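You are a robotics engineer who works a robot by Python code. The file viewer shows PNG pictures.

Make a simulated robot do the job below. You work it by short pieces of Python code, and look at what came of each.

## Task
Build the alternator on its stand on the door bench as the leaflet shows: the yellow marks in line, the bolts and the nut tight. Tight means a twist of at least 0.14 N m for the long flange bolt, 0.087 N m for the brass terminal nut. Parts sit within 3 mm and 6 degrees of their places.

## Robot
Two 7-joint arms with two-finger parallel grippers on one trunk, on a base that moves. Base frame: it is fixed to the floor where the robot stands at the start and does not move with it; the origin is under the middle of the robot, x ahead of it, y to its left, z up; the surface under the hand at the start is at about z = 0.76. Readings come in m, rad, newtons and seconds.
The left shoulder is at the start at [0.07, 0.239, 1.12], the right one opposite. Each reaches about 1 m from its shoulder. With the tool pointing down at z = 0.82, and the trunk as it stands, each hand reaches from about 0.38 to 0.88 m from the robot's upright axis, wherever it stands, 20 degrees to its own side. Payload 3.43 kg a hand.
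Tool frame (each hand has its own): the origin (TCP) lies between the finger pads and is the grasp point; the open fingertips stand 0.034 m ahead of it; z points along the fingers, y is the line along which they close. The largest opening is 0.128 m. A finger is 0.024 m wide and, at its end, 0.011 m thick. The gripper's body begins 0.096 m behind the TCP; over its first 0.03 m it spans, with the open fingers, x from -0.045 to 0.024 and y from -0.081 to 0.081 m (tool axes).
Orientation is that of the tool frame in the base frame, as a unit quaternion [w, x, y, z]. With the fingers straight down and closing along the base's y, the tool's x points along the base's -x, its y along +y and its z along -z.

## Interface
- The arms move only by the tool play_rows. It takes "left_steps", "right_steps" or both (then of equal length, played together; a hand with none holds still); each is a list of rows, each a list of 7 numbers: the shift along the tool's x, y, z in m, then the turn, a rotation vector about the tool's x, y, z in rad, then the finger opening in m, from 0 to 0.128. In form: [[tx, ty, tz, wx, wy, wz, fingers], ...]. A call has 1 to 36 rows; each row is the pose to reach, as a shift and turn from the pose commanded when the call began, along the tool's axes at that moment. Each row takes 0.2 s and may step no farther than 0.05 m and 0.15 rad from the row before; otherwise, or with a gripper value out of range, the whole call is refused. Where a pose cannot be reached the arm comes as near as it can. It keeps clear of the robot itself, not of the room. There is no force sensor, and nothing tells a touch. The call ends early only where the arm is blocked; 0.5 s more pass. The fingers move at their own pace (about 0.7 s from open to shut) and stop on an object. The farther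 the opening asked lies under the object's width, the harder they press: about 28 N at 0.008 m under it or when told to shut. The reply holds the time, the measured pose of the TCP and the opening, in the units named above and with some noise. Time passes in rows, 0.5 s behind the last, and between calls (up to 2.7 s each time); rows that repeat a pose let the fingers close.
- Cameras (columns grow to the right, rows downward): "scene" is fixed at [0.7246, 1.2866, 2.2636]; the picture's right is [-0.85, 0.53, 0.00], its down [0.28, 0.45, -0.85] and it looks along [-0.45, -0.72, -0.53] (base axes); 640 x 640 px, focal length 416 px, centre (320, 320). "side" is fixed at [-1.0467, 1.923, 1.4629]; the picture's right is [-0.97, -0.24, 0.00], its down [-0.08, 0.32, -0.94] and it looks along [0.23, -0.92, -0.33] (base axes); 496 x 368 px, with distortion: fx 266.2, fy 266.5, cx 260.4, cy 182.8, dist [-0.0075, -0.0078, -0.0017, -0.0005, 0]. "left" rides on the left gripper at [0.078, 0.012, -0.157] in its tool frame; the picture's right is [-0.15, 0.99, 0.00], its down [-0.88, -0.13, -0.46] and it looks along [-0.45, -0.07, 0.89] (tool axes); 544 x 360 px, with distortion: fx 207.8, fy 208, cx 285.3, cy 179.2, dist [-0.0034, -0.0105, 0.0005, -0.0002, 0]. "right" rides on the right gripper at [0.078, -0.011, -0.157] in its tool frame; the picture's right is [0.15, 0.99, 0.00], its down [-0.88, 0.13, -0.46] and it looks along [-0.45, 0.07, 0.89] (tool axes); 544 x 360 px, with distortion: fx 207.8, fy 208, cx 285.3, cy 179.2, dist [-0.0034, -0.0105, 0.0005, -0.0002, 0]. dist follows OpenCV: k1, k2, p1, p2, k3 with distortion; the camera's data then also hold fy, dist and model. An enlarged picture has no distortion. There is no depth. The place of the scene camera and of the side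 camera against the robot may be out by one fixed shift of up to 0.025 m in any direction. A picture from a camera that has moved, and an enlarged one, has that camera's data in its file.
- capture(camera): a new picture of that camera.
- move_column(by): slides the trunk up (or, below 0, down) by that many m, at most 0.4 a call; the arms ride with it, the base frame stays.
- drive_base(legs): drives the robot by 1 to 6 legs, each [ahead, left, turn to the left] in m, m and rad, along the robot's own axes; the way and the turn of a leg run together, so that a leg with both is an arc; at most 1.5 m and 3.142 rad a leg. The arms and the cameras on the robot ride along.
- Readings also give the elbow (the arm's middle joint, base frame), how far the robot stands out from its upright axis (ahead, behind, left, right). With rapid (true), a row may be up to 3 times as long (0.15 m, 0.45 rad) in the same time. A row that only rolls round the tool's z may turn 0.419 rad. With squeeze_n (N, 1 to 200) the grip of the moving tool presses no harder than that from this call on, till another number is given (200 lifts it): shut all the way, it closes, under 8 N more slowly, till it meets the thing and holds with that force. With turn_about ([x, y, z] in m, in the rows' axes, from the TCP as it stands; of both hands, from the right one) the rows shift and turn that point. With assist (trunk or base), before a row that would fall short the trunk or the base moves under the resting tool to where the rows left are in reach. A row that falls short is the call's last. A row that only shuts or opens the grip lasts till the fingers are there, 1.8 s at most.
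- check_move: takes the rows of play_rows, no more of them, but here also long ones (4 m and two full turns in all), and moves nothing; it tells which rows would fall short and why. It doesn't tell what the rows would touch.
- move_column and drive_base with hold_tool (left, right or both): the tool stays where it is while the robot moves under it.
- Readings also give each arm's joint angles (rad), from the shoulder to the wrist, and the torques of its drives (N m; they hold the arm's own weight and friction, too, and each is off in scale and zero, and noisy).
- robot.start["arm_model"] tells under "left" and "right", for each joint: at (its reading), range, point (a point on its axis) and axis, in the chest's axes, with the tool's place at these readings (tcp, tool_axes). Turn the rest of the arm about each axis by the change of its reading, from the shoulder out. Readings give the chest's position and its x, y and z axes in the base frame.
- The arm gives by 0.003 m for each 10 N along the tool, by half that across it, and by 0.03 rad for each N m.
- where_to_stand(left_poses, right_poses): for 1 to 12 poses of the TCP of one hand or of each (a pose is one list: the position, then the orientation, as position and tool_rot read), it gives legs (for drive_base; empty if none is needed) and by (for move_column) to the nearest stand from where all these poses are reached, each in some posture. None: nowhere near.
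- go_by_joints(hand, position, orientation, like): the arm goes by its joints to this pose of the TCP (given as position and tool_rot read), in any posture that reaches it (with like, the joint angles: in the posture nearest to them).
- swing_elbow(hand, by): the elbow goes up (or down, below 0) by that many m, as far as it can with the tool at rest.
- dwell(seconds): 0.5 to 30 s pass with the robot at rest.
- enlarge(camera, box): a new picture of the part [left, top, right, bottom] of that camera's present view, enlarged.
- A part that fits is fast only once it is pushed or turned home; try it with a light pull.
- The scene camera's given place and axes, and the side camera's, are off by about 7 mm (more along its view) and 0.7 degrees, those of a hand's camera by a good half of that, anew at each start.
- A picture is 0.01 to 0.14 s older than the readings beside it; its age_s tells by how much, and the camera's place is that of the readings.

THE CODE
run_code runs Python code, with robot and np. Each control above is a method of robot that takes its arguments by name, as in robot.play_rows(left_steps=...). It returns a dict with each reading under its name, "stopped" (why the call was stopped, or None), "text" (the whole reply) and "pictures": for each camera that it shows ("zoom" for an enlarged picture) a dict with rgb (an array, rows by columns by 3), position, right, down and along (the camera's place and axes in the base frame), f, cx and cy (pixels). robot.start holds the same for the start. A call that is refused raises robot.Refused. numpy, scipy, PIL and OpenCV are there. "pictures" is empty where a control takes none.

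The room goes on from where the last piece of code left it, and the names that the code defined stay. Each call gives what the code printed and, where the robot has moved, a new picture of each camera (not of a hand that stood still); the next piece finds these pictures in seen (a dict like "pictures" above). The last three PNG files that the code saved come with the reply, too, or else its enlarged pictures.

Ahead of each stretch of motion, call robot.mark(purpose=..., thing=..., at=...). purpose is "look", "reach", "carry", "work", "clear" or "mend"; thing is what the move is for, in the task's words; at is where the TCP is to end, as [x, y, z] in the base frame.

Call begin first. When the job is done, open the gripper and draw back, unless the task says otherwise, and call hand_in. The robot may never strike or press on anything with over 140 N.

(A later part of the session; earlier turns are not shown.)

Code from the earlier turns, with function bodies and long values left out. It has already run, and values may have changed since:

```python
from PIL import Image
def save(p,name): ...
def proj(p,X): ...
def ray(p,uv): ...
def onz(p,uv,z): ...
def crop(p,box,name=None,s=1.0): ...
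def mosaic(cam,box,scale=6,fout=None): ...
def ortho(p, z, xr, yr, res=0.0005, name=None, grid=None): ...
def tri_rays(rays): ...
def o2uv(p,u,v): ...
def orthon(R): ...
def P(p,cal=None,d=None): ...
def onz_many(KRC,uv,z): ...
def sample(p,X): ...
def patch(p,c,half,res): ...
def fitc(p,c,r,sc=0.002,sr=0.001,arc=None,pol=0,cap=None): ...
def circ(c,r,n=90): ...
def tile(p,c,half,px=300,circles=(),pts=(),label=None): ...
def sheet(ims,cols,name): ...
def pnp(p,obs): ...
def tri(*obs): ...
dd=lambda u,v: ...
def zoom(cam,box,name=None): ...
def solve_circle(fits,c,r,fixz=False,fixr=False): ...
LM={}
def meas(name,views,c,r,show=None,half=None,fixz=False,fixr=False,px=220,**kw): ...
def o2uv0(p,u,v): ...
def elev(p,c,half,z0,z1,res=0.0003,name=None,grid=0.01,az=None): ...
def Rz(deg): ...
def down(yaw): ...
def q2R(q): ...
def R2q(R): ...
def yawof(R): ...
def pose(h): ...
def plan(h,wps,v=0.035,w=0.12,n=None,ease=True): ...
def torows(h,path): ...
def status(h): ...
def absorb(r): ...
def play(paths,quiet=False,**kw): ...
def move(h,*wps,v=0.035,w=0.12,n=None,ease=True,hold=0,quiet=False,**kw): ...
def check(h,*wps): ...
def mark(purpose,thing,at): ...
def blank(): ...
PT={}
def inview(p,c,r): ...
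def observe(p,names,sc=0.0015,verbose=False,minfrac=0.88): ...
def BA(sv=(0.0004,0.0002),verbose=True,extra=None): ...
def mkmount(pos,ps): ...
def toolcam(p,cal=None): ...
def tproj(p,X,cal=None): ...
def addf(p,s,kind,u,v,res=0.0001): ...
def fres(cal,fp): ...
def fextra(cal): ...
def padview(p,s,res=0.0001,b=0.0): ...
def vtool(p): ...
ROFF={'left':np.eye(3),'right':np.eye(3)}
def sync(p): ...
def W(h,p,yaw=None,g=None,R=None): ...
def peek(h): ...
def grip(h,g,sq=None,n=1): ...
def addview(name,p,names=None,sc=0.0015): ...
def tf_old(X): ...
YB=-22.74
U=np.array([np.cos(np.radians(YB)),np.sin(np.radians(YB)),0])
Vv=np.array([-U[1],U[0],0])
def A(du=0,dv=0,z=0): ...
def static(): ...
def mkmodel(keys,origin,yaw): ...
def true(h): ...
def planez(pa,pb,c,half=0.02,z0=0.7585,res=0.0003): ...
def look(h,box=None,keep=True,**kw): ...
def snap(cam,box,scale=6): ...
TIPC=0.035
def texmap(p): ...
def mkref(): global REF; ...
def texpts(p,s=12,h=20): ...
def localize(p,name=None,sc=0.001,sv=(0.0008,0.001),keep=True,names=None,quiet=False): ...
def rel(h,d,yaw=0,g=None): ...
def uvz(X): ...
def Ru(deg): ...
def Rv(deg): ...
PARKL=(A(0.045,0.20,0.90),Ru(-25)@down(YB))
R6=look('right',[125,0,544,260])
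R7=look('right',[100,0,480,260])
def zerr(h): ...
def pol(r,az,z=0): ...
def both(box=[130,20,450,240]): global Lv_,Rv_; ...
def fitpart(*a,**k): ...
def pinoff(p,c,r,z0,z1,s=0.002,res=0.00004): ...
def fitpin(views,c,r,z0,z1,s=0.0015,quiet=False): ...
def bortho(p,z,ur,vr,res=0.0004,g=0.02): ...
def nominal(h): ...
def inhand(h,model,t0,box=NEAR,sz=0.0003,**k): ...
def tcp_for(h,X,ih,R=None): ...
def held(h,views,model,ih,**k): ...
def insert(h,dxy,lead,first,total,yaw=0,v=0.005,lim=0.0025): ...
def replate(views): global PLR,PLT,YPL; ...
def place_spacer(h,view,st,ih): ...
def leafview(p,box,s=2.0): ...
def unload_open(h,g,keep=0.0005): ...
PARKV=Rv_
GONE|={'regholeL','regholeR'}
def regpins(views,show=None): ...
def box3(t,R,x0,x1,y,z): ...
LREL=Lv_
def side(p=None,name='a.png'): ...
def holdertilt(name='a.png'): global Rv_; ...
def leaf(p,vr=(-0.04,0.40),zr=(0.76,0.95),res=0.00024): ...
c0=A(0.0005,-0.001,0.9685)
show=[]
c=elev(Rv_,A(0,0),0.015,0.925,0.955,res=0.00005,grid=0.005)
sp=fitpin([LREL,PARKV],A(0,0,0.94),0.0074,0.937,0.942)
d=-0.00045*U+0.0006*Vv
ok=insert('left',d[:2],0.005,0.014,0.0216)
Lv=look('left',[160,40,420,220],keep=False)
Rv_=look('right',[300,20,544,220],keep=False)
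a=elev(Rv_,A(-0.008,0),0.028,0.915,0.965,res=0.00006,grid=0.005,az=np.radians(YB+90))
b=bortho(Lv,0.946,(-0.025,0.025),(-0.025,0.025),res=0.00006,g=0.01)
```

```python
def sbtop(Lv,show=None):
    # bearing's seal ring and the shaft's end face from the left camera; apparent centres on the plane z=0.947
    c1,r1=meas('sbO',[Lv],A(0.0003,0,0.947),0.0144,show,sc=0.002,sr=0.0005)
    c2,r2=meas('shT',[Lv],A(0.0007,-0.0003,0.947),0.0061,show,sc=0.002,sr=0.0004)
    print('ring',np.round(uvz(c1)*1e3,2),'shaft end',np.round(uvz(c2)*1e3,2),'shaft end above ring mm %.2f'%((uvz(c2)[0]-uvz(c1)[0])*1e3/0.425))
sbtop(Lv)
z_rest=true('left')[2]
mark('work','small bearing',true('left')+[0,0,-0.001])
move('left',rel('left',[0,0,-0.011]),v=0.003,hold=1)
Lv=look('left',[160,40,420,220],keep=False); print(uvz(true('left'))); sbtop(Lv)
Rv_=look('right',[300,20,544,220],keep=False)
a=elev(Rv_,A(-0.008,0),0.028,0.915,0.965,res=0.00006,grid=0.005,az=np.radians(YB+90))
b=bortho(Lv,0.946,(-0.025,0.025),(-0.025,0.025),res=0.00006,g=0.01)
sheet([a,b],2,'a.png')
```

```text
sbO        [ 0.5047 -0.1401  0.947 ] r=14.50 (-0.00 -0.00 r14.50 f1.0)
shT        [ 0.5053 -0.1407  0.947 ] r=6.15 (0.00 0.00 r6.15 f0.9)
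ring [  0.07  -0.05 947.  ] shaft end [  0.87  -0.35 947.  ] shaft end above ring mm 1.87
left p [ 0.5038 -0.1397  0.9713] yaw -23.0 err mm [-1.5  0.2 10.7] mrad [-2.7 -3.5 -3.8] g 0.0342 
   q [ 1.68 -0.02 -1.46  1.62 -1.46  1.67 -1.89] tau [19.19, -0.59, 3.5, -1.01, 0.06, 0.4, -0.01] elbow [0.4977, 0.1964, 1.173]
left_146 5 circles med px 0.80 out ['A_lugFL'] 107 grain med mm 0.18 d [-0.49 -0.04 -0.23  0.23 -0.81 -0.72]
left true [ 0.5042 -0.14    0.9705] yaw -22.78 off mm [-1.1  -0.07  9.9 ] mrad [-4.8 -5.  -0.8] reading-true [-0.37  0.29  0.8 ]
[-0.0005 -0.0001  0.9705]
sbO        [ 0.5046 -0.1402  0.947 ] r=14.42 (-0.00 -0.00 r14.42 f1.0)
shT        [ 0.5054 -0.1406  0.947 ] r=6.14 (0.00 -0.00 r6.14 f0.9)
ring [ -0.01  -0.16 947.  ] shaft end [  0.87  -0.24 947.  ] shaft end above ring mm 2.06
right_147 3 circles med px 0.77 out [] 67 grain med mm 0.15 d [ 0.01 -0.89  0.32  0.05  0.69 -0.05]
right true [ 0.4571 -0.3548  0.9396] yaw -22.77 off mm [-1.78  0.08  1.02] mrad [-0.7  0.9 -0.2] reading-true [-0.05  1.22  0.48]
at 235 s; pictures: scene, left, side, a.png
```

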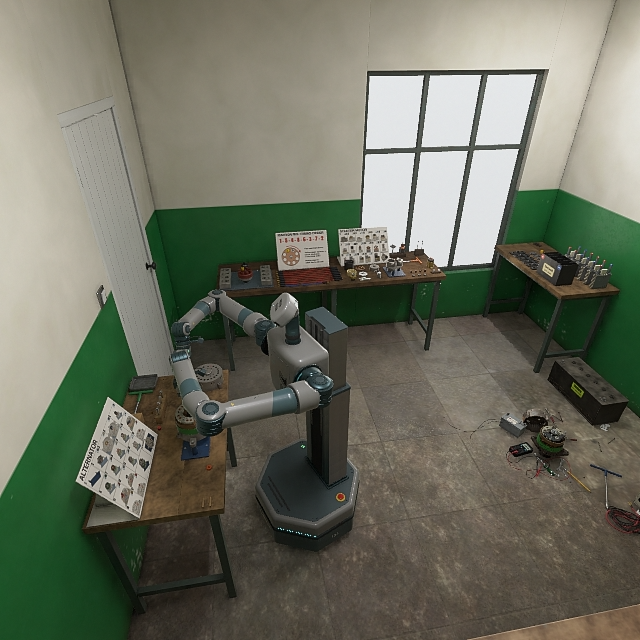

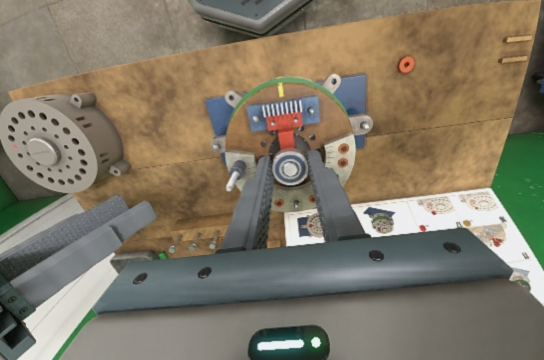

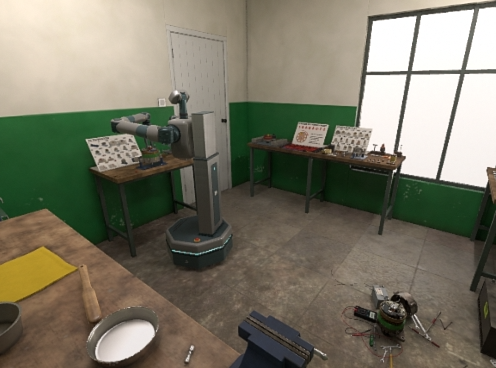

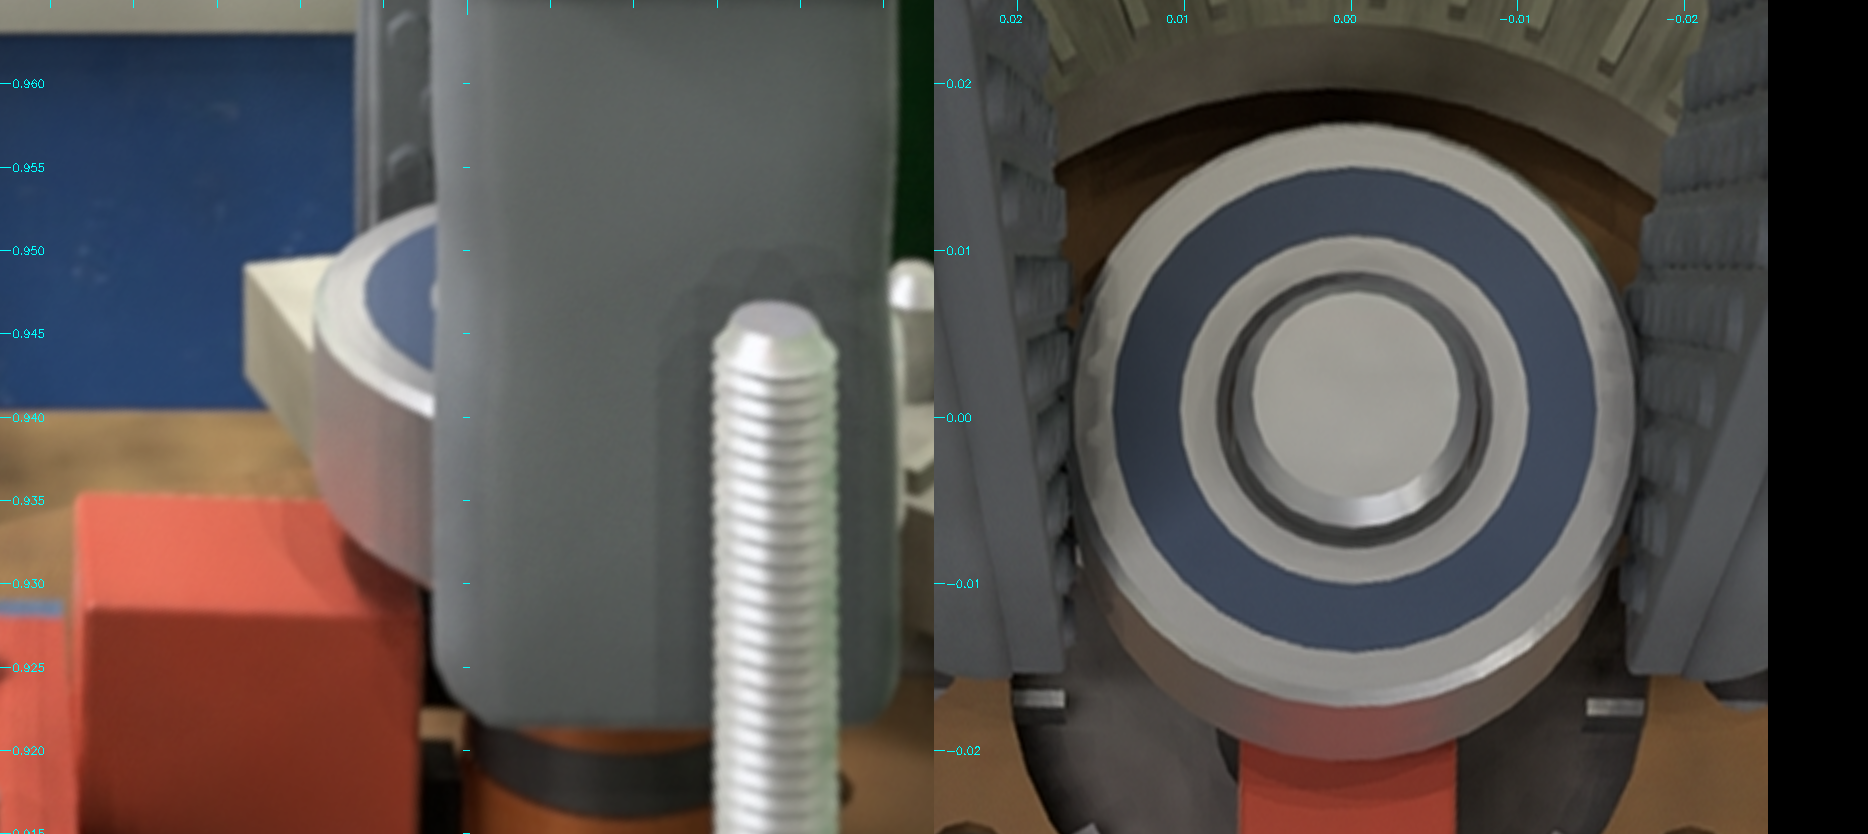

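```python
mark('work','small bearing',true('left')+[0,0,0.001])
move('left',rel('left',[0,0,0.0084+0.0025]),v=0.004)
Lv=look('left',[160,40,420,220],keep=False); print(uvz(true('left'))); sbtop(Lv)
Rv_=look('right',[300,20,544,220],keep=False)
a=elev(Rv_,A(-0.008,0),0.028,0.915,0.965,res=0.00006,grid=0.005,az=np.radians(YB+90))
b=bortho(Lv,0.946,(-0.025,0.025),(-0.025,0.025),res=0.00006,g=0.01)
sheet([a,b],2,'a.png')
```

```text
left p [ 0.5041 -0.1397  0.9712] yaw -23.0 err mm [-1.2  0.2 -0.3] mrad [-1.6  2.4 -3.8] g 0.0340 
   q [ 1.68 -0.02 -1.46  1.62 -1.46  1.67 -1.89] tau [29.19, 2.06, 11.53, -0.99, 0.23, 0.72, -0.05] elbow [0.4949, 0.1983, 1.1705]
left_148 5 circles med px 0.52 out ['A_lugFL'] 116 grain med mm 0.18 d [-0.33  0.72 -0.75  0.23 -1.62 -0.32]
left true [ 0.5044 -0.1401  0.9704] yaw -22.81 off mm [-0.91 -0.13 -1.13] mrad [-3.  -1.6 -1.2] reading-true [-0.26  0.35  0.83]
[-0.0003 -0.0001  0.9704]
sbO        [ 0.5047 -0.1402  0.947 ] r=14.42 (-0.00 -0.00 r14.42 f1.0)
shT        [ 0.5055 -0.1406  0.947 ] r=6.15 (0.00 -0.00 r6.15 f0.9)
ring [  0.15  -0.14 947.  ] shaft end [  1.01  -0.21 947.  ] shaft end above ring mm 2.03
right_149 3 circles med px 0.81 out [] 63 grain med mm 0.16 d [-0.34 -0.25  1.53 -0.02  0.64  1.02]
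right true [ 0.458  -0.3547  0.9393] yaw -22.80 off mm [-0.95  0.2   0.72] mrad [-0.2  1.3 -0.6] reading-true [0.11 1.1  0.58]
at 236 s; pictures: scene, side, a.png
```

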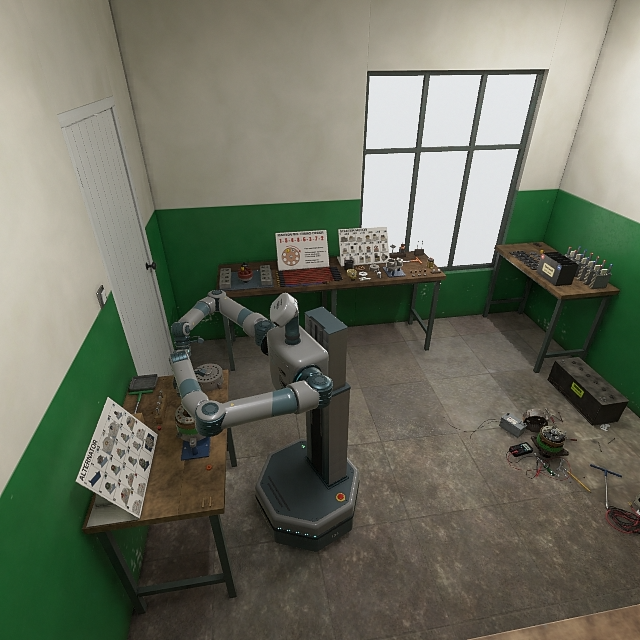

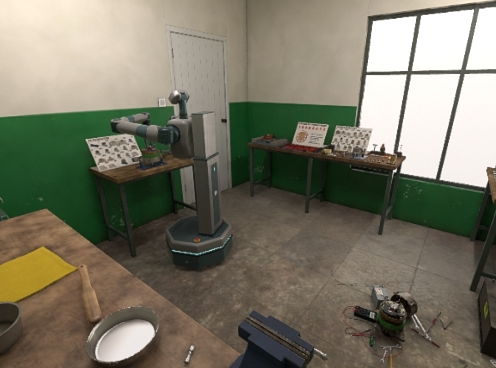

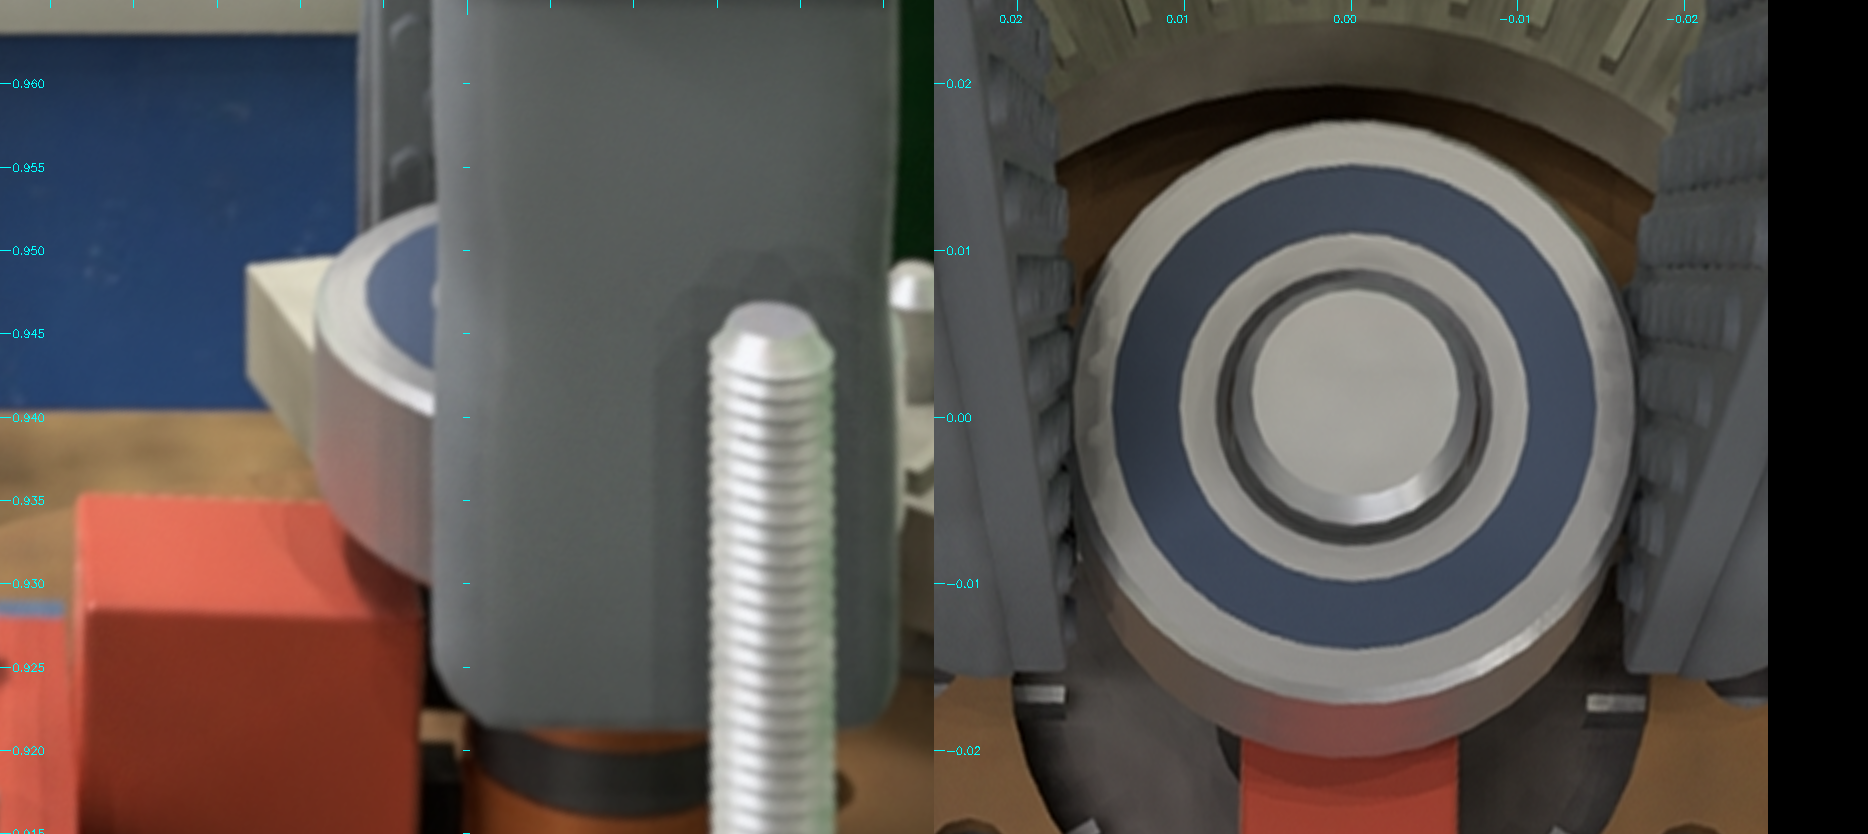

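```python
RH_R=look('right',[0,0,544,260],keep=False)
RH_L=look('left',[0,20,400,260],keep=False)
c0=np.array([0.328,-0.481,0.822]); print(uvz(c0))
u0,v0=uvz(c0)[:2]
a=bortho(RH_R,0.822,(u0-0.105,u0+0.105),(v0-0.105,v0+0.105),res=0.00022)
b=bortho(RH_L,0.822,(u0-0.105,u0+0.105),(v0-0.105,v0+0.105),res=0.00022)
sheet([a,b],2,'a.png')
```

```text
right_150 4 circles med px 0.82 out [] 125 grain med mm 0.18 d [-0.34 -0.57  2.03  0.01  0.73  1.18]
right true [ 0.4582 -0.3546  0.9393] yaw -22.77 off mm [-0.76  0.28  0.68] mrad [-0.3  1.  -0.1] reading-true [-0.07  1.02  0.62]
left_151 6 circles med px 0.40 out ['A_lugFL'] 143 grain med mm 0.18 d [-0.26  0.96 -0.51  0.32 -1.62 -0.33]
left true [ 0.5044 -0.14    0.9704] yaw -22.80 off mm [-0.88 -0.09 -1.12] mrad [-3.3 -1.5 -1.1] reading-true [-0.29  0.31  0.82]
[-0.0311 -0.3827  0.822 ]
at 236 s; pictures: a.png
```

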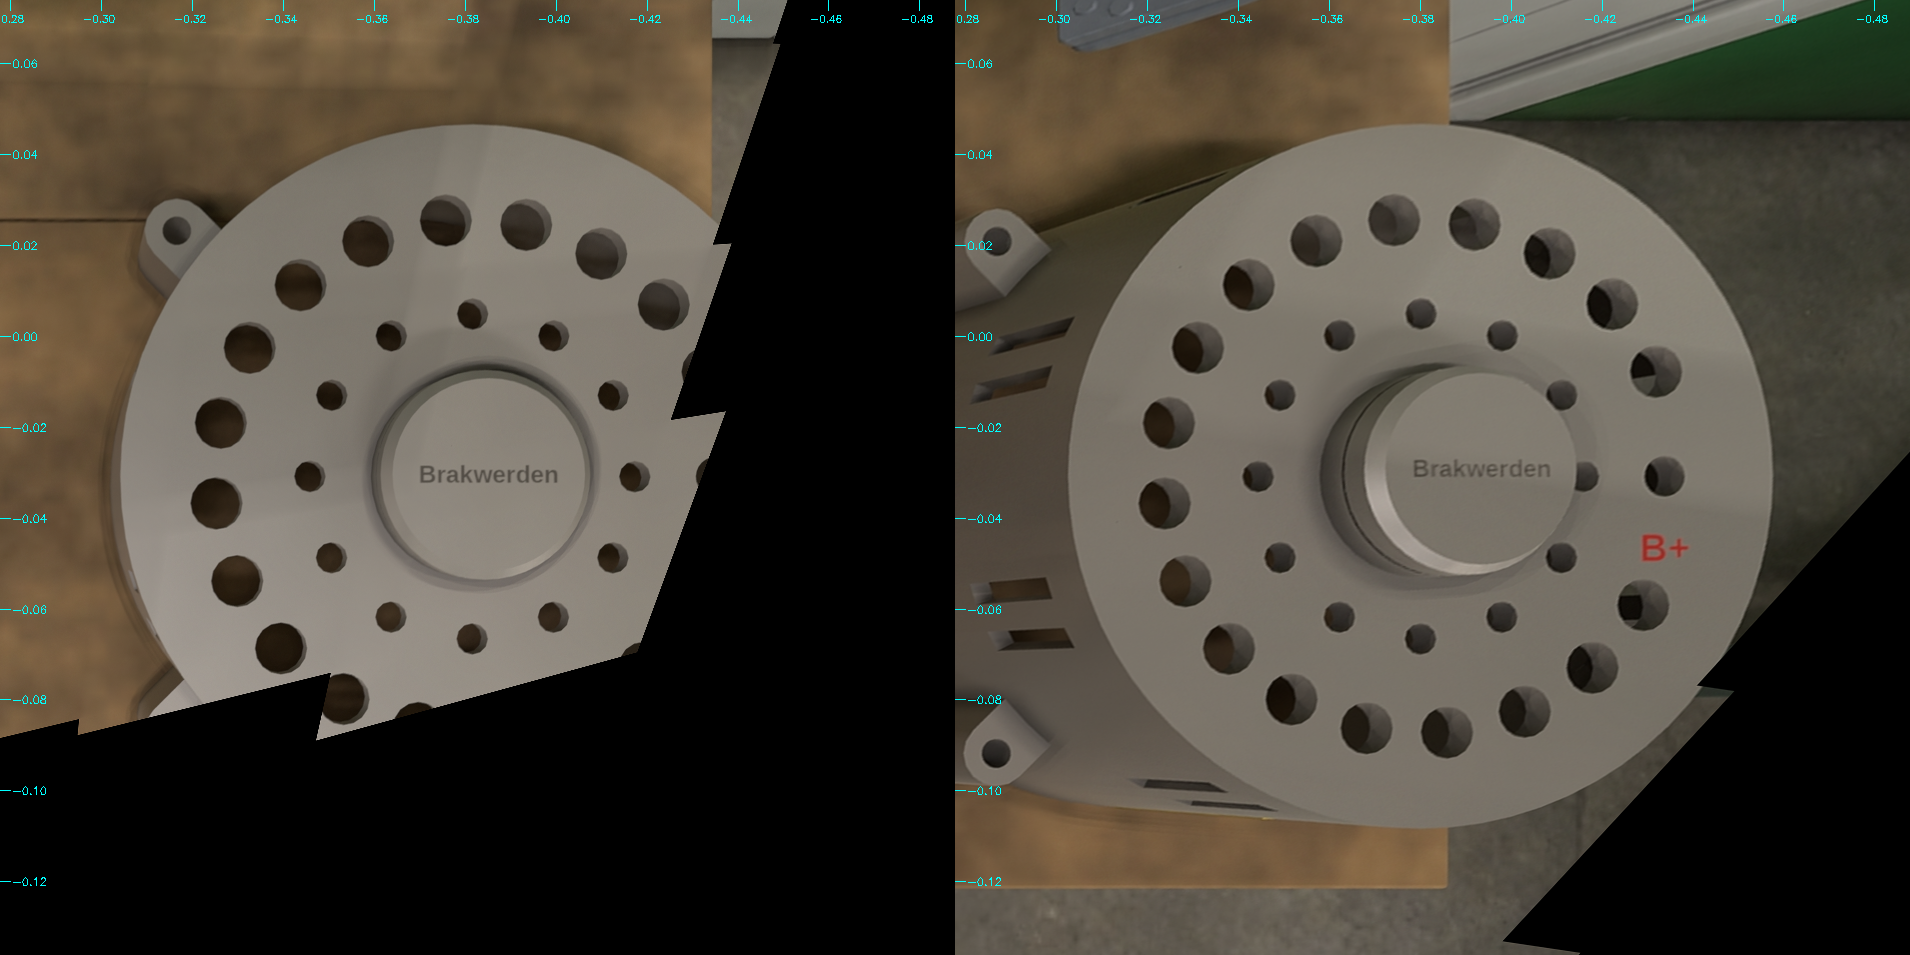

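```python
RM={'s%d'%i:(pol(0.0357,30*i),0.0033) for i in range(12)}
RM['B']=(pol(0.0537,-90),0.0043)
t,R=fitpart(RM,[RH_R,RH_L],A(-0.0308,-0.3818,0.821),Rz(YB),sc=0.003,sig_r=(0.005,0.005,0.03),sig_t=(0.003,0.003,0.003))
print(uvz(t))
show=[]
for k in ['s0','s3','s6','s9','B']:
    c,r=meas(k,[RH_R,RH_L],t+R@RM[k][0],RM[k][1],None,sc=0.001,sr=0.0005); print('   local',np.round(R.T@(c-t)*1e3,2))
for az in (45,135):
    c,r=meas('lug%d'%az,[RH_R,RH_L,R6,R7],np.r_[(t+R@pol(0.0887,az))[:2],0.7895],0.0031,show,sc=0.003,sr=0.0005); print('   local',np.round(R.T@(c-t)*1e3,2))
c,r=meas('boss',[RH_R,RH_L],t+[0,0,0.0105],0.021,show,sc=0.003,sr=0.0015); print('   local',np.round(R.T@(c-t)*1e3,2))
c,r=meas('rim',[RH_R,RH_L],t,0.0775,None,sc=0.002,sr=0.001); print('   local',np.round(R.T@(c-t)*1e3,2))
RHT,RHR=t,R
sheet(show,5,'b.png')
Image.fromarray(elev(RH_L,t,0.10,0.75,0.86,res=0.00014,grid=0.01)).save('c.png')
```

```text
part t [ 0.3286 -0.4807  0.8204] rel axis (u,v) mm [ -30.67 -382.17] yaw -22.78 tilt(z axis xy) mrad [5.3 6.1] sd [0.03 0.05 0.07 1.56 1.58 0.73]
     {'l': (12, 1.5), 'r': (12, 3.4)}
[-0.0307 -0.3822  0.8204]
s0         [ 0.3618 -0.4946  0.8204] r=3.31 (-0.04 0.01 r3.32 f1.0) (0.13 -0.04 r3.30 f1.0)
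   local [35.93  0.01  0.13]
s3         [ 0.3425 -0.4474  0.8204] r=3.33 (-0.03 0.01 r3.34 f0.9) (0.09 -0.03 r3.29 f1.0)
   local [-0.06 36.    0.31]
s6         [ 0.2955 -0.4666  0.8204] r=3.31 (-0.03 0.01 r3.32 f1.0) (0.15 -0.03 r3.30 f1.0)
   local [-36.     0.08  -0.03]
s9         [ 0.3147 -0.5137  0.8205] r=3.32 (-0.03 0.01 r3.33 f1.0) (0.12 -0.09 r3.25 f0.7)
   local [ -0.08 -35.87  -0.18]
B          [ 0.3078 -0.5301  0.8206] r=4.28 (-0.02 0.07 r4.24 f0.3) (0.14 -0.03 r4.32 f1.0)
   local [ -0.02 -53.66  -0.19]
lug45      [ 0.4106 -0.4473  0.7883] r=3.44 (-0.09 0.05 r3.47 f1.0) (0.11 -0.06 r3.47 f1.0) (0.11 -0.09 r3.34 f1.0)
   local [ 62.7   62.73 -31.41]
lug135     [ 0.2953 -0.3988  0.7883] r=3.45 (-0.01 0.00 r3.45 f1.0) (0.14 0.02 r3.35 f0.4)
   local [-62.34  62.79 -31.78]
boss       [ 0.3286 -0.4805  0.8285] r=22.46 (-0.04 0.01 r22.46 f0.9) (0.14 -0.06 r22.47 f0.7)
   local [-0.09  0.06  8.09]
rim        [ 0.3287 -0.4806  0.8204] r=77.87 (-0.19 0.01 r77.95 f0.5) (0.10 -0.04 r77.91 f0.9)
   local [0.04 0.12 0.05]
at 236 s; pictures: b.png, c.png
```

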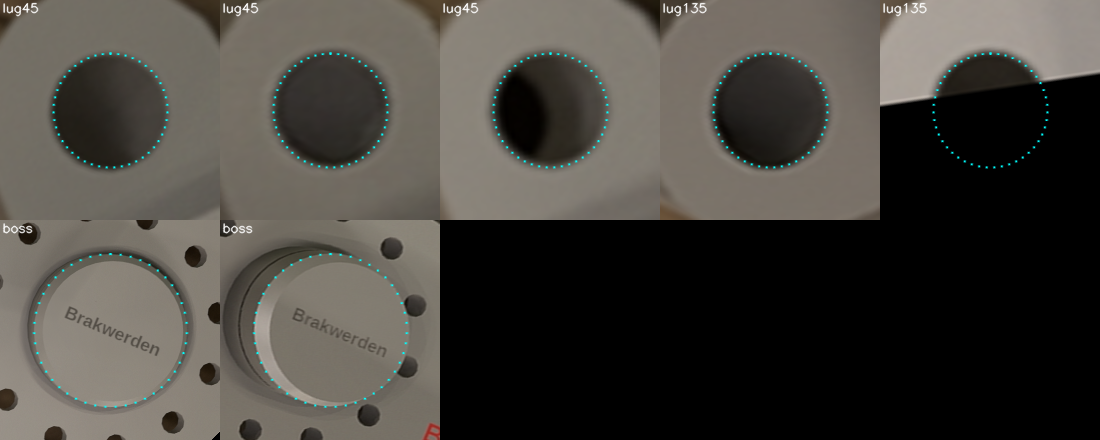

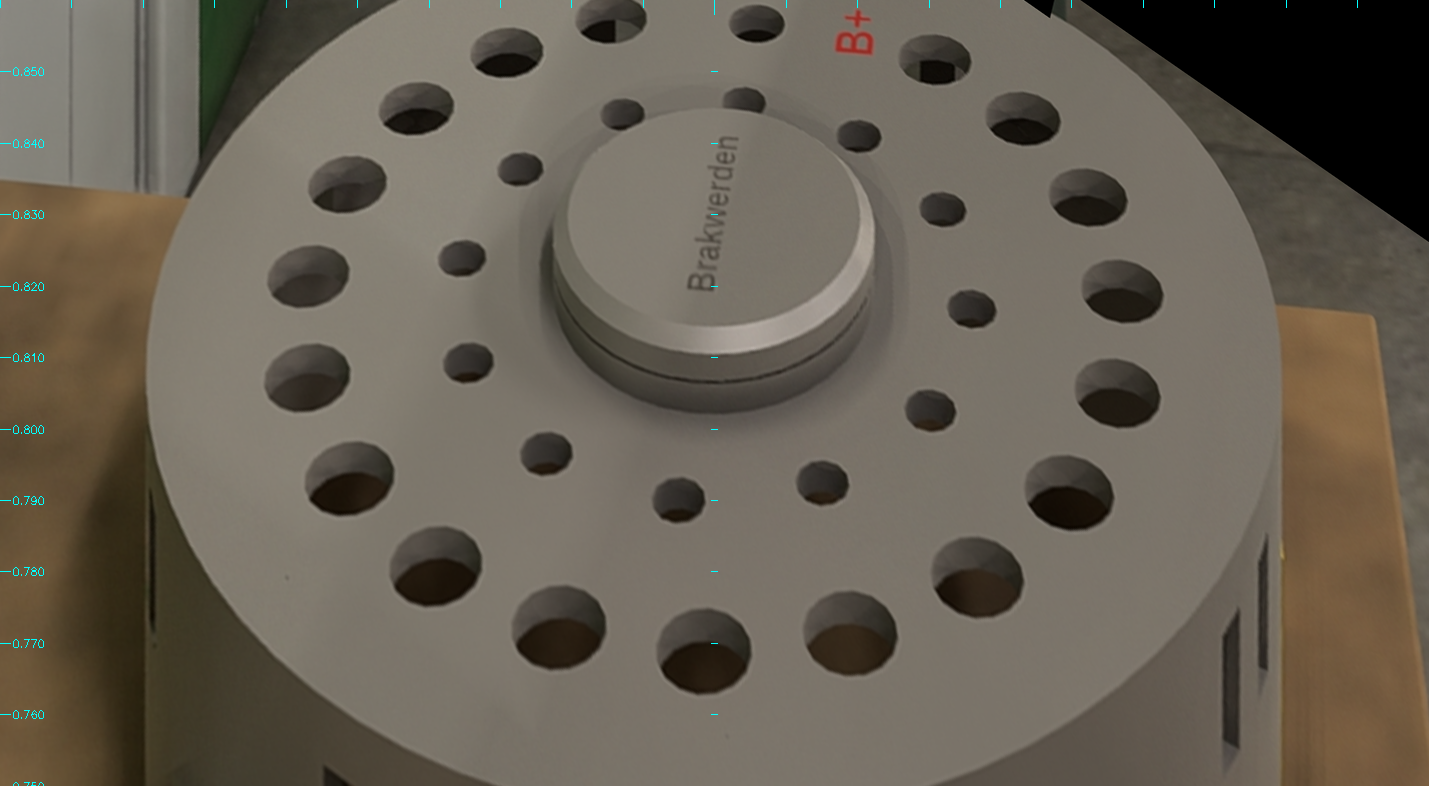

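```python
RM={'s%d'%i:(pol(0.036,30*i),0.0033) for i in range(12)}
RHT,RHR=fitpart(RM,[RH_R,RH_L],RHT,Rz(YB),sc=0.001,sig_r=(0.001,0.001,0.03),sig_t=(0.003,0.003,0.003))
L4_=np.array([PT[k]['c'] for k in ('A_lugBL','A_lugFL','A_lugFR','A_lugBR')]); print(np.round([uvz(x)*1e3 for x in L4_],2))
mark('clear','small bearing',true('left'))
play({'left':[rel('left',[0,0,-0.002],g=0.048)]*2},quiet=True); nominal('left'); nominal('right')
g=np.r_[RHT[:2],RHT[2]+0.0025+TIPC]
mark('reach','rear housing',g)
pl=plan('left',[W('left',A(0,0.002,1.02),YB,0.05),W('left',A(0.02,0.10,1.02),R=Ru(-10)@down(YB)),W('left',PARKL[0],R=PARKL[1])],v=0.036)
pr=plan('right',[W('right',np.r_[RHT[:2]+0.025*Vv[:2],0.925],R=Ru(4)@down(YB),g=0.062),W('right',g+[0,0,0.025],YB),W('right',g,YB)],n=len(pl))
play({'left':pl,'right':pr})
Rv_=look('right',[100,0,460,240],keep=False)
t,R=fitpart(RM,[Rv_],RHT,RHR,sc=0.002,sig_r=(0.001,0.001,0.01),sig_t=(0.003,0.003,0.002))
print('tcp - housing mm',np.round((true('right')-t)*1e3,2))
```

```text
part t [ 0.3286 -0.4806  0.8203] rel axis (u,v) mm [ -30.73 -382.18] yaw -22.81 tilt(z axis xy) mrad [-0.9 -0.7] sd [0.02 0.03 0.05 0.79 0.78 0.46]
     {'l': (11, 1.1), 'r': (12, 0.6)}
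[[ 62.65  62.69 852.56]
 [-62.61  62.6  852.32]
 [-62.64 -62.7  852.38]
 [ 62.56 -62.66 852.54]]
left p [0.6229 0.0272 0.9004] yaw -22.6 err mm [-1.3  0.6  2.2] mrad [ 4.7 -0.1  0.9] g 0.0501 
   q [ 1.39  0.44 -1.28  1.53 -1.41  1.5  -2.46] tau [28.95, -0.49, 9.38, 1.3, 0.35, -0.23, 0.12] elbow [0.466, 0.3941, 1.0539]
right p [ 0.3256 -0.4802  0.8578] yaw -23.0 err mm [-3.5  1.5  1.4] mrad [ 0.   0.  -3.8] g 0.0617 
   q [ 1.46  1.71 -1.55  2.4  -1.63  1.5  -2.05] tau [3.02, 4.24, 6.19, -0.36, -0.12, 0.03, 0.13] elbow [0.0456, -0.6675, 1.1216]
right_152 0 circles med px 0.00 out [] 12 grain med mm 0.18 d [-0.18 -0.14 -0.21  0.44  0.23 -0.13]
right true [ 0.3272 -0.4802  0.8567] yaw -22.94 off mm [-1.87  1.52  0.29] mrad [ 2.2  1.1 -3.4] reading-true [-1.6   0.02  1.11]
part t [ 0.3287 -0.4807  0.82  ] rel axis (u,v) mm [ -30.58 -382.17] yaw -22.78 tilt(z axis xy) mrad [-0.9 -0.7] sd [0.07 0.03 0.17 0.97 0.96 0.83]
     {'r': (9, 0.2)}
tcp - housing mm [-1.52  0.48 36.7 ]
at 239 s; pictures: scene, right, left, side, a.png
```

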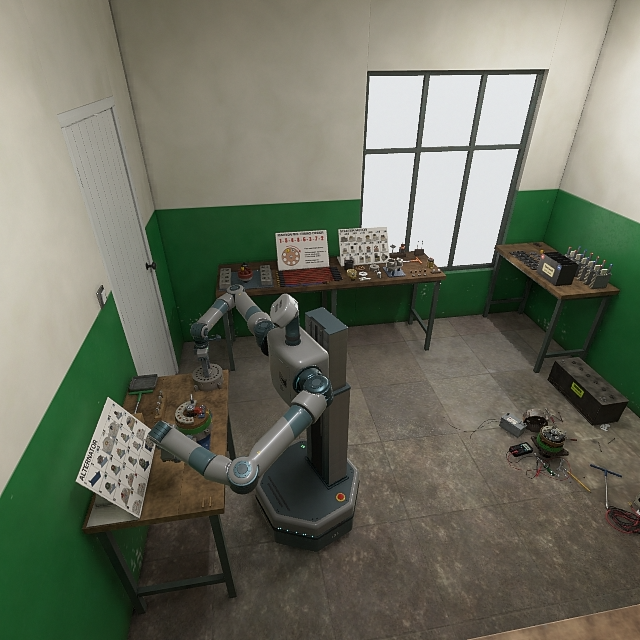

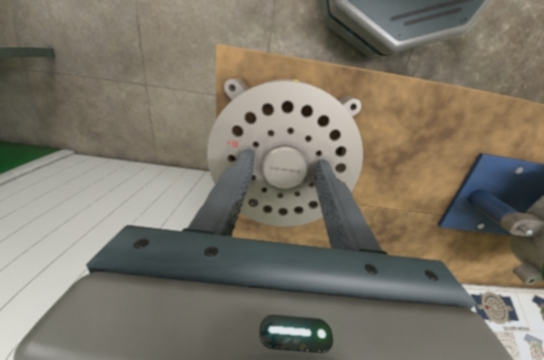

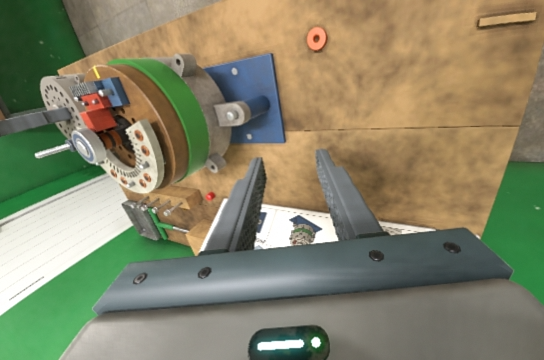

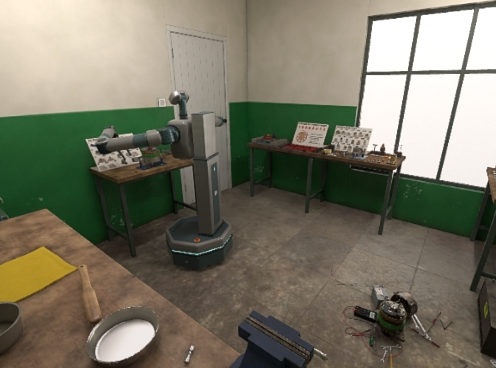

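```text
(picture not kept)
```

```python
mark('reach','rear housing',t+[0,0,0.036])
play({'right':[rel('right',[0.0017,-0.0006,-0.0007],g=0.052)]},quiet=True)
grip('right',0.0,sq=200)
Rg=look('right',[100,0,460,240],keep=False)
t,R=fitpart(RM,[Rg],RHT,RHR,sc=0.002,sig_r=(0.001,0.001,0.01),sig_t=(0.003,0.003,0.002))
tt,Rt=vtool(Rg); IH=Rt.T@(t-tt); IHR=Rt.T@R; print('in hand',np.round(IH*1e3,2))
LP=look('left',[0,0,400,250],keep=False)
st=fitpin([LP,RH_R,RH_L],A(0.0013,-0.0545,0.96),0.0029,0.952,0.966); print('stud',np.round(uvz(np.r_[st,0])*1e3,2))
c,r=meas('sbO',[LP],A(0.0004,-0.0002,0.9464),0.0144,None,sc=0.002,sr=0.0005); print(uvz(c))
replate([LP,RH_R,RH_L])
Image.fromarray(elev(LP,A(-0.022,0.007),0.03,0.900,0.955,res=0.00005,grid=0.005,az=np.radians(YB-90))).save('a.png')
```

```text
right opening 0.045 t 241.4
right_153 0 circles med px 0.00 out [] 16 grain med mm 0.10 d [-0.21 -0.43 -0.01  1.65 -0.44  0.36]
right true [ 0.3289 -0.4807  0.8561] yaw -22.96 off mm [-1.87  1.67  0.36] mrad [ 0.5 -2.6 -3.8] reading-true [-0.91 -0.32  0.74]
part t [ 0.3286 -0.4804  0.82  ] rel axis (u,v) mm [ -30.77 -381.93] yaw -22.78 tilt(z axis xy) mrad [-0.9 -0.7] sd [0.07 0.03 0.18 0.98 0.97 0.87]
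     {'r': (8, 0.1)}
in hand [ 0.44  0.1  36.11]
left_154 4 circles med px 1.38 out ['A_lugFL'] 132 grain med mm 0.23 d [-0.81  0.06 -0.34  0.92 -0.9   0.29]
left true [0.6238 0.0275 0.9001] yaw -22.60 off mm [-0.38  0.96  1.88] mrad [-0.4  2.6  1.5] reading-true [-0.43 -0.01  0.42]
pin d mm [-0.58  0.58] [(np.float64(0.7), 'r2.86', 29.6), (np.float64(-0.82), 'r2.98', 11.5), (np.float64(0.22), 'r2.98', 12.9)]
stud [  0.54 -54.19   0.  ]
sbO        [ 0.5045 -0.1415  0.9464] r=14.60 (-0.00 0.00 r14.60 f1.0)
[ 0.0004 -0.0014  0.9464]
part t [ 0.5057 -0.1409  0.9034] rel axis (u,v) mm [ 1.28 -0.34] yaw -23.08 tilt(z axis xy) mrad [-0.1  0.3] sd [0.04 0.05 0.05 2.17 2.15 1.46]
     {'l': (5, 0.9), 'r': (3, 0.7)}
at 241 s; pictures: scene, right, side, a.png
```

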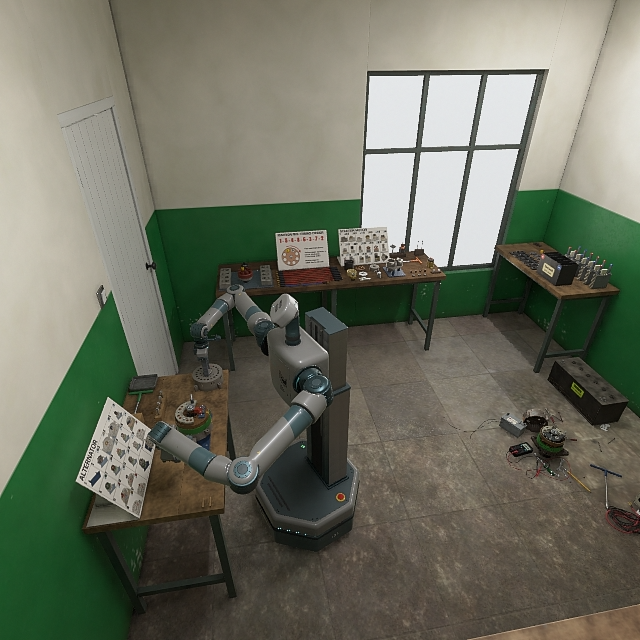

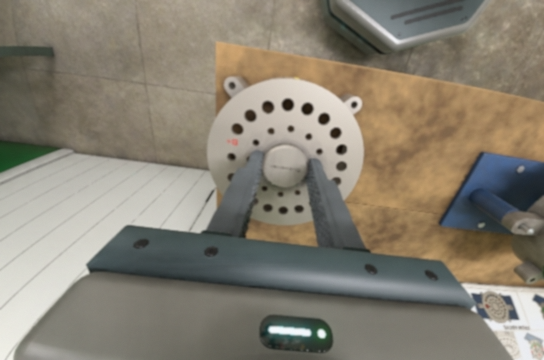

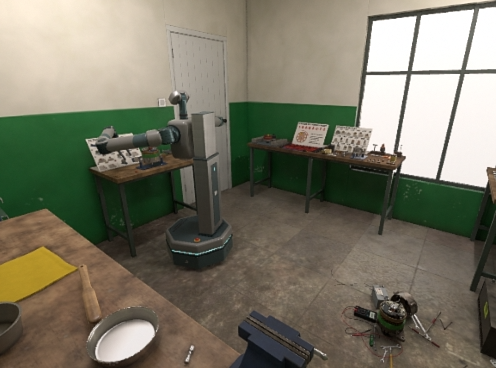

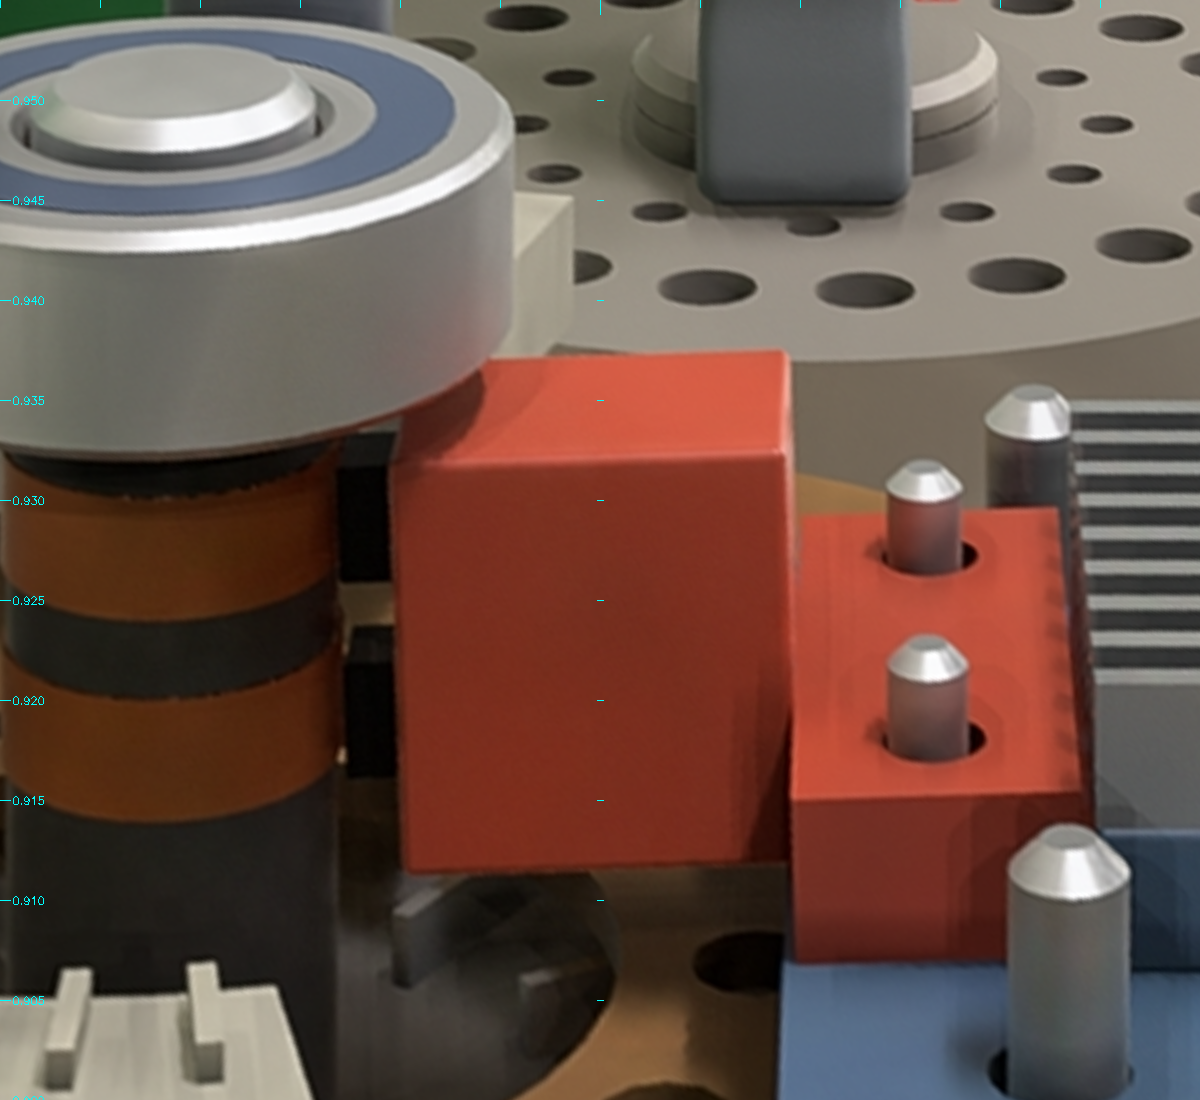

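```python
GONE.add('rh_lug'); nominal('right')
ROFF['right']=np.eye(3)
tg=A(0.0003+0.0004,-0.00015,0.985+0.0361)
mark('carry','rear housing',tg)
move('right',rel('right',[0,0,0.045]),W('right',A(-0.02,-0.29,1.06),YB+0.2),W('right',A(-0.008,-0.15,1.097)),W('right',A(0,-0.02,1.092)),W('right',np.r_[tg[:2],1.055]),W('right',tg),v=0.03)
Rv_=look('right',[100,0,460,240],keep=False)
LP=look('left',[0,0,400,250],keep=False)
tt,Rt=vtool(Rv_)
t,R=fitpart(RM,[Rv_,LP],tt+Rt@IH,Rt@IHR,sc=0.002,sig_r=(0.02,0.02,0.01),sig_t=(0.003,0.003,0.002)); print('in hand',np.round(Rt.T@(t-tt)*1e3,2))
```

```text
right p [ 0.5047 -0.1396  1.0206] yaw -22.6 err mm [-1.   2.   0.9] mrad [ 0.4  2.  -1. ] g 0.0450 
   q [ 1.82  0.63 -1.48  2.04 -1.29  1.68 -1.31] tau [23.62, -0.36, 8.7, -3.92, -0.17, -0.07, 0.11] elbow [0.4226, -0.4645, 1.2108]
right_155 3 circles med px 0.50 out [] 226 grain med mm 0.17 d [-0.42  0.14  0.83 -0.45  0.92  0.66]
right true [ 0.5055 -0.1396  1.0207] yaw -22.53 off mm [-0.21  2.    1.03] mrad [2.3 3.3 0.2] reading-true [-0.83 -0.04 -0.13]
left_156 5 circles med px 0.86 out ['A_lugFL'] 136 grain med mm 0.23 d [-1.43 -0.57  0.06 -0.07 -1.33 -1.16]
left true [0.6237 0.0281 0.8994] yaw -22.62 off mm [-0.47  1.5   1.23] mrad [-1.4  2.5  1.3] reading-true [-1.24  0.14  0.27]
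part t [ 0.5051 -0.1392  0.9845] rel axis (u,v) mm [0.07 0.91] yaw -22.34 tilt(z axis xy) mrad [-7.  2.] sd [0.02 0.03 0.02 0.96 0.63 0.74]
     {'l': (8, 0.9), 'r': (8, 0.7)}
in hand [ 0.41  0.09 36.19]
at 247 s; pictures: scene, right, side, a.png
```

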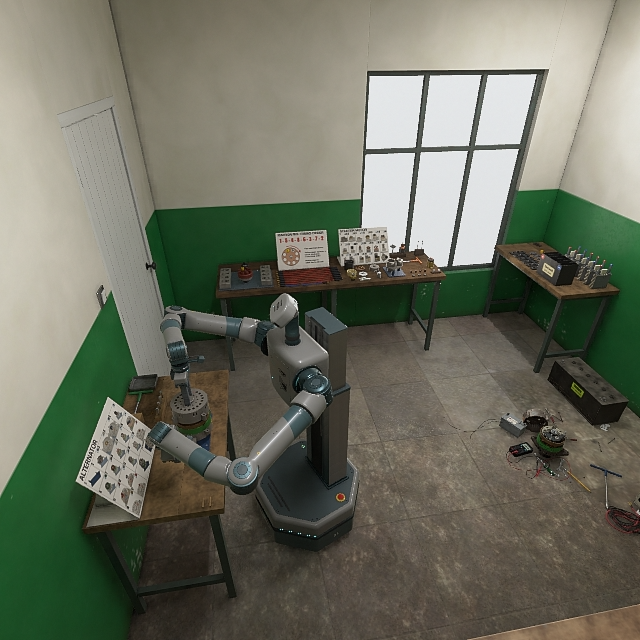

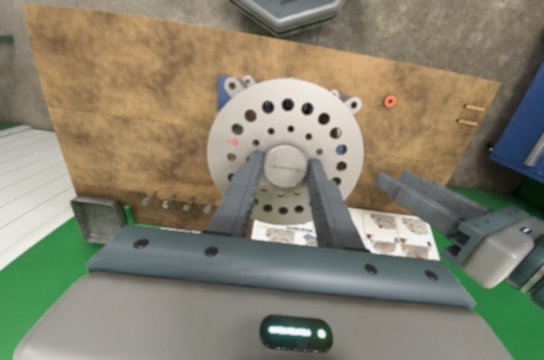

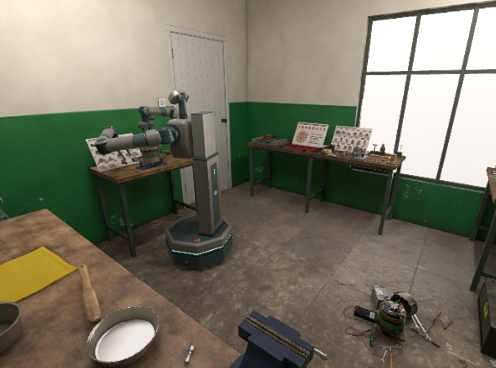

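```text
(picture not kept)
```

```python
def rhfit(sr=0.02):
    global Rv_,LP,RHT,RHR
    Rv_=look('right',[100,0,460,240],keep=False); LP=look('left',[0,0,400,250],keep=False)
    tt,Rt=vtool(Rv_)
    RHT,RHR=fitpart(RM,[Rv_,LP],tt+Rt@IH,Rt@IHR,sc=0.002,sig_r=(sr,sr,0.01),sig_t=(0.003,0.003,0.002)); print('in hand',np.round(Rt.T@(RHT-tt)*1e3,2))
d=0.0002*U-0.0011*Vv
mark('carry','rear housing',true('right')+d+[0,0,-0.04])
ok=insert('right',d[:2],0.006,0.0175,0.0175,yaw=-0.4); rhfit()
a=bortho(Rv_,RHT[2],(-0.1,0.03),(-0.09,0.09),res=0.00018)
b=elev(LP,A(),0.105,0.83,0.99,res=0.00022,grid=0.01)
sheet([a,b],2,'a.png')
```

```text
stage 1 lag mm 1.6
right_157 2 circles med px 0.41 out [] 210 grain med mm 0.16 d [-0.34 -0.62  1.07  0.3   0.96  1.25]
right true [ 0.5047 -0.1412  1.0038] yaw -23.00 off mm [-0.82  1.43  1.63] mrad [ 3.1  4.2 -1. ] reading-true [-0.58  0.92  0.97]
left_158 5 circles med px 0.90 out ['A_lugFL'] 132 grain med mm 0.22 d [-1.46 -0.42  0.2  -0.1  -1.27 -1.13]
left true [0.6237 0.028  0.8996] yaw -22.63 off mm [-0.52  1.42  1.38] mrad [-1.6  2.4  1.2] reading-true [-1.29  0.12  0.32]
part t [ 0.5042 -0.1408  0.9676] rel axis (u,v) mm [-0.14 -0.92] yaw -22.75 tilt(z axis xy) mrad [-6.3  2.7] sd [0.03 0.03 0.03 1.06 0.75 0.81]
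     {'l': (8, 0.9), 'r': (9, 1.2)}
in hand [ 0.44  0.1  36.27]
at 248 s; pictures: scene, right, side, a.png
```

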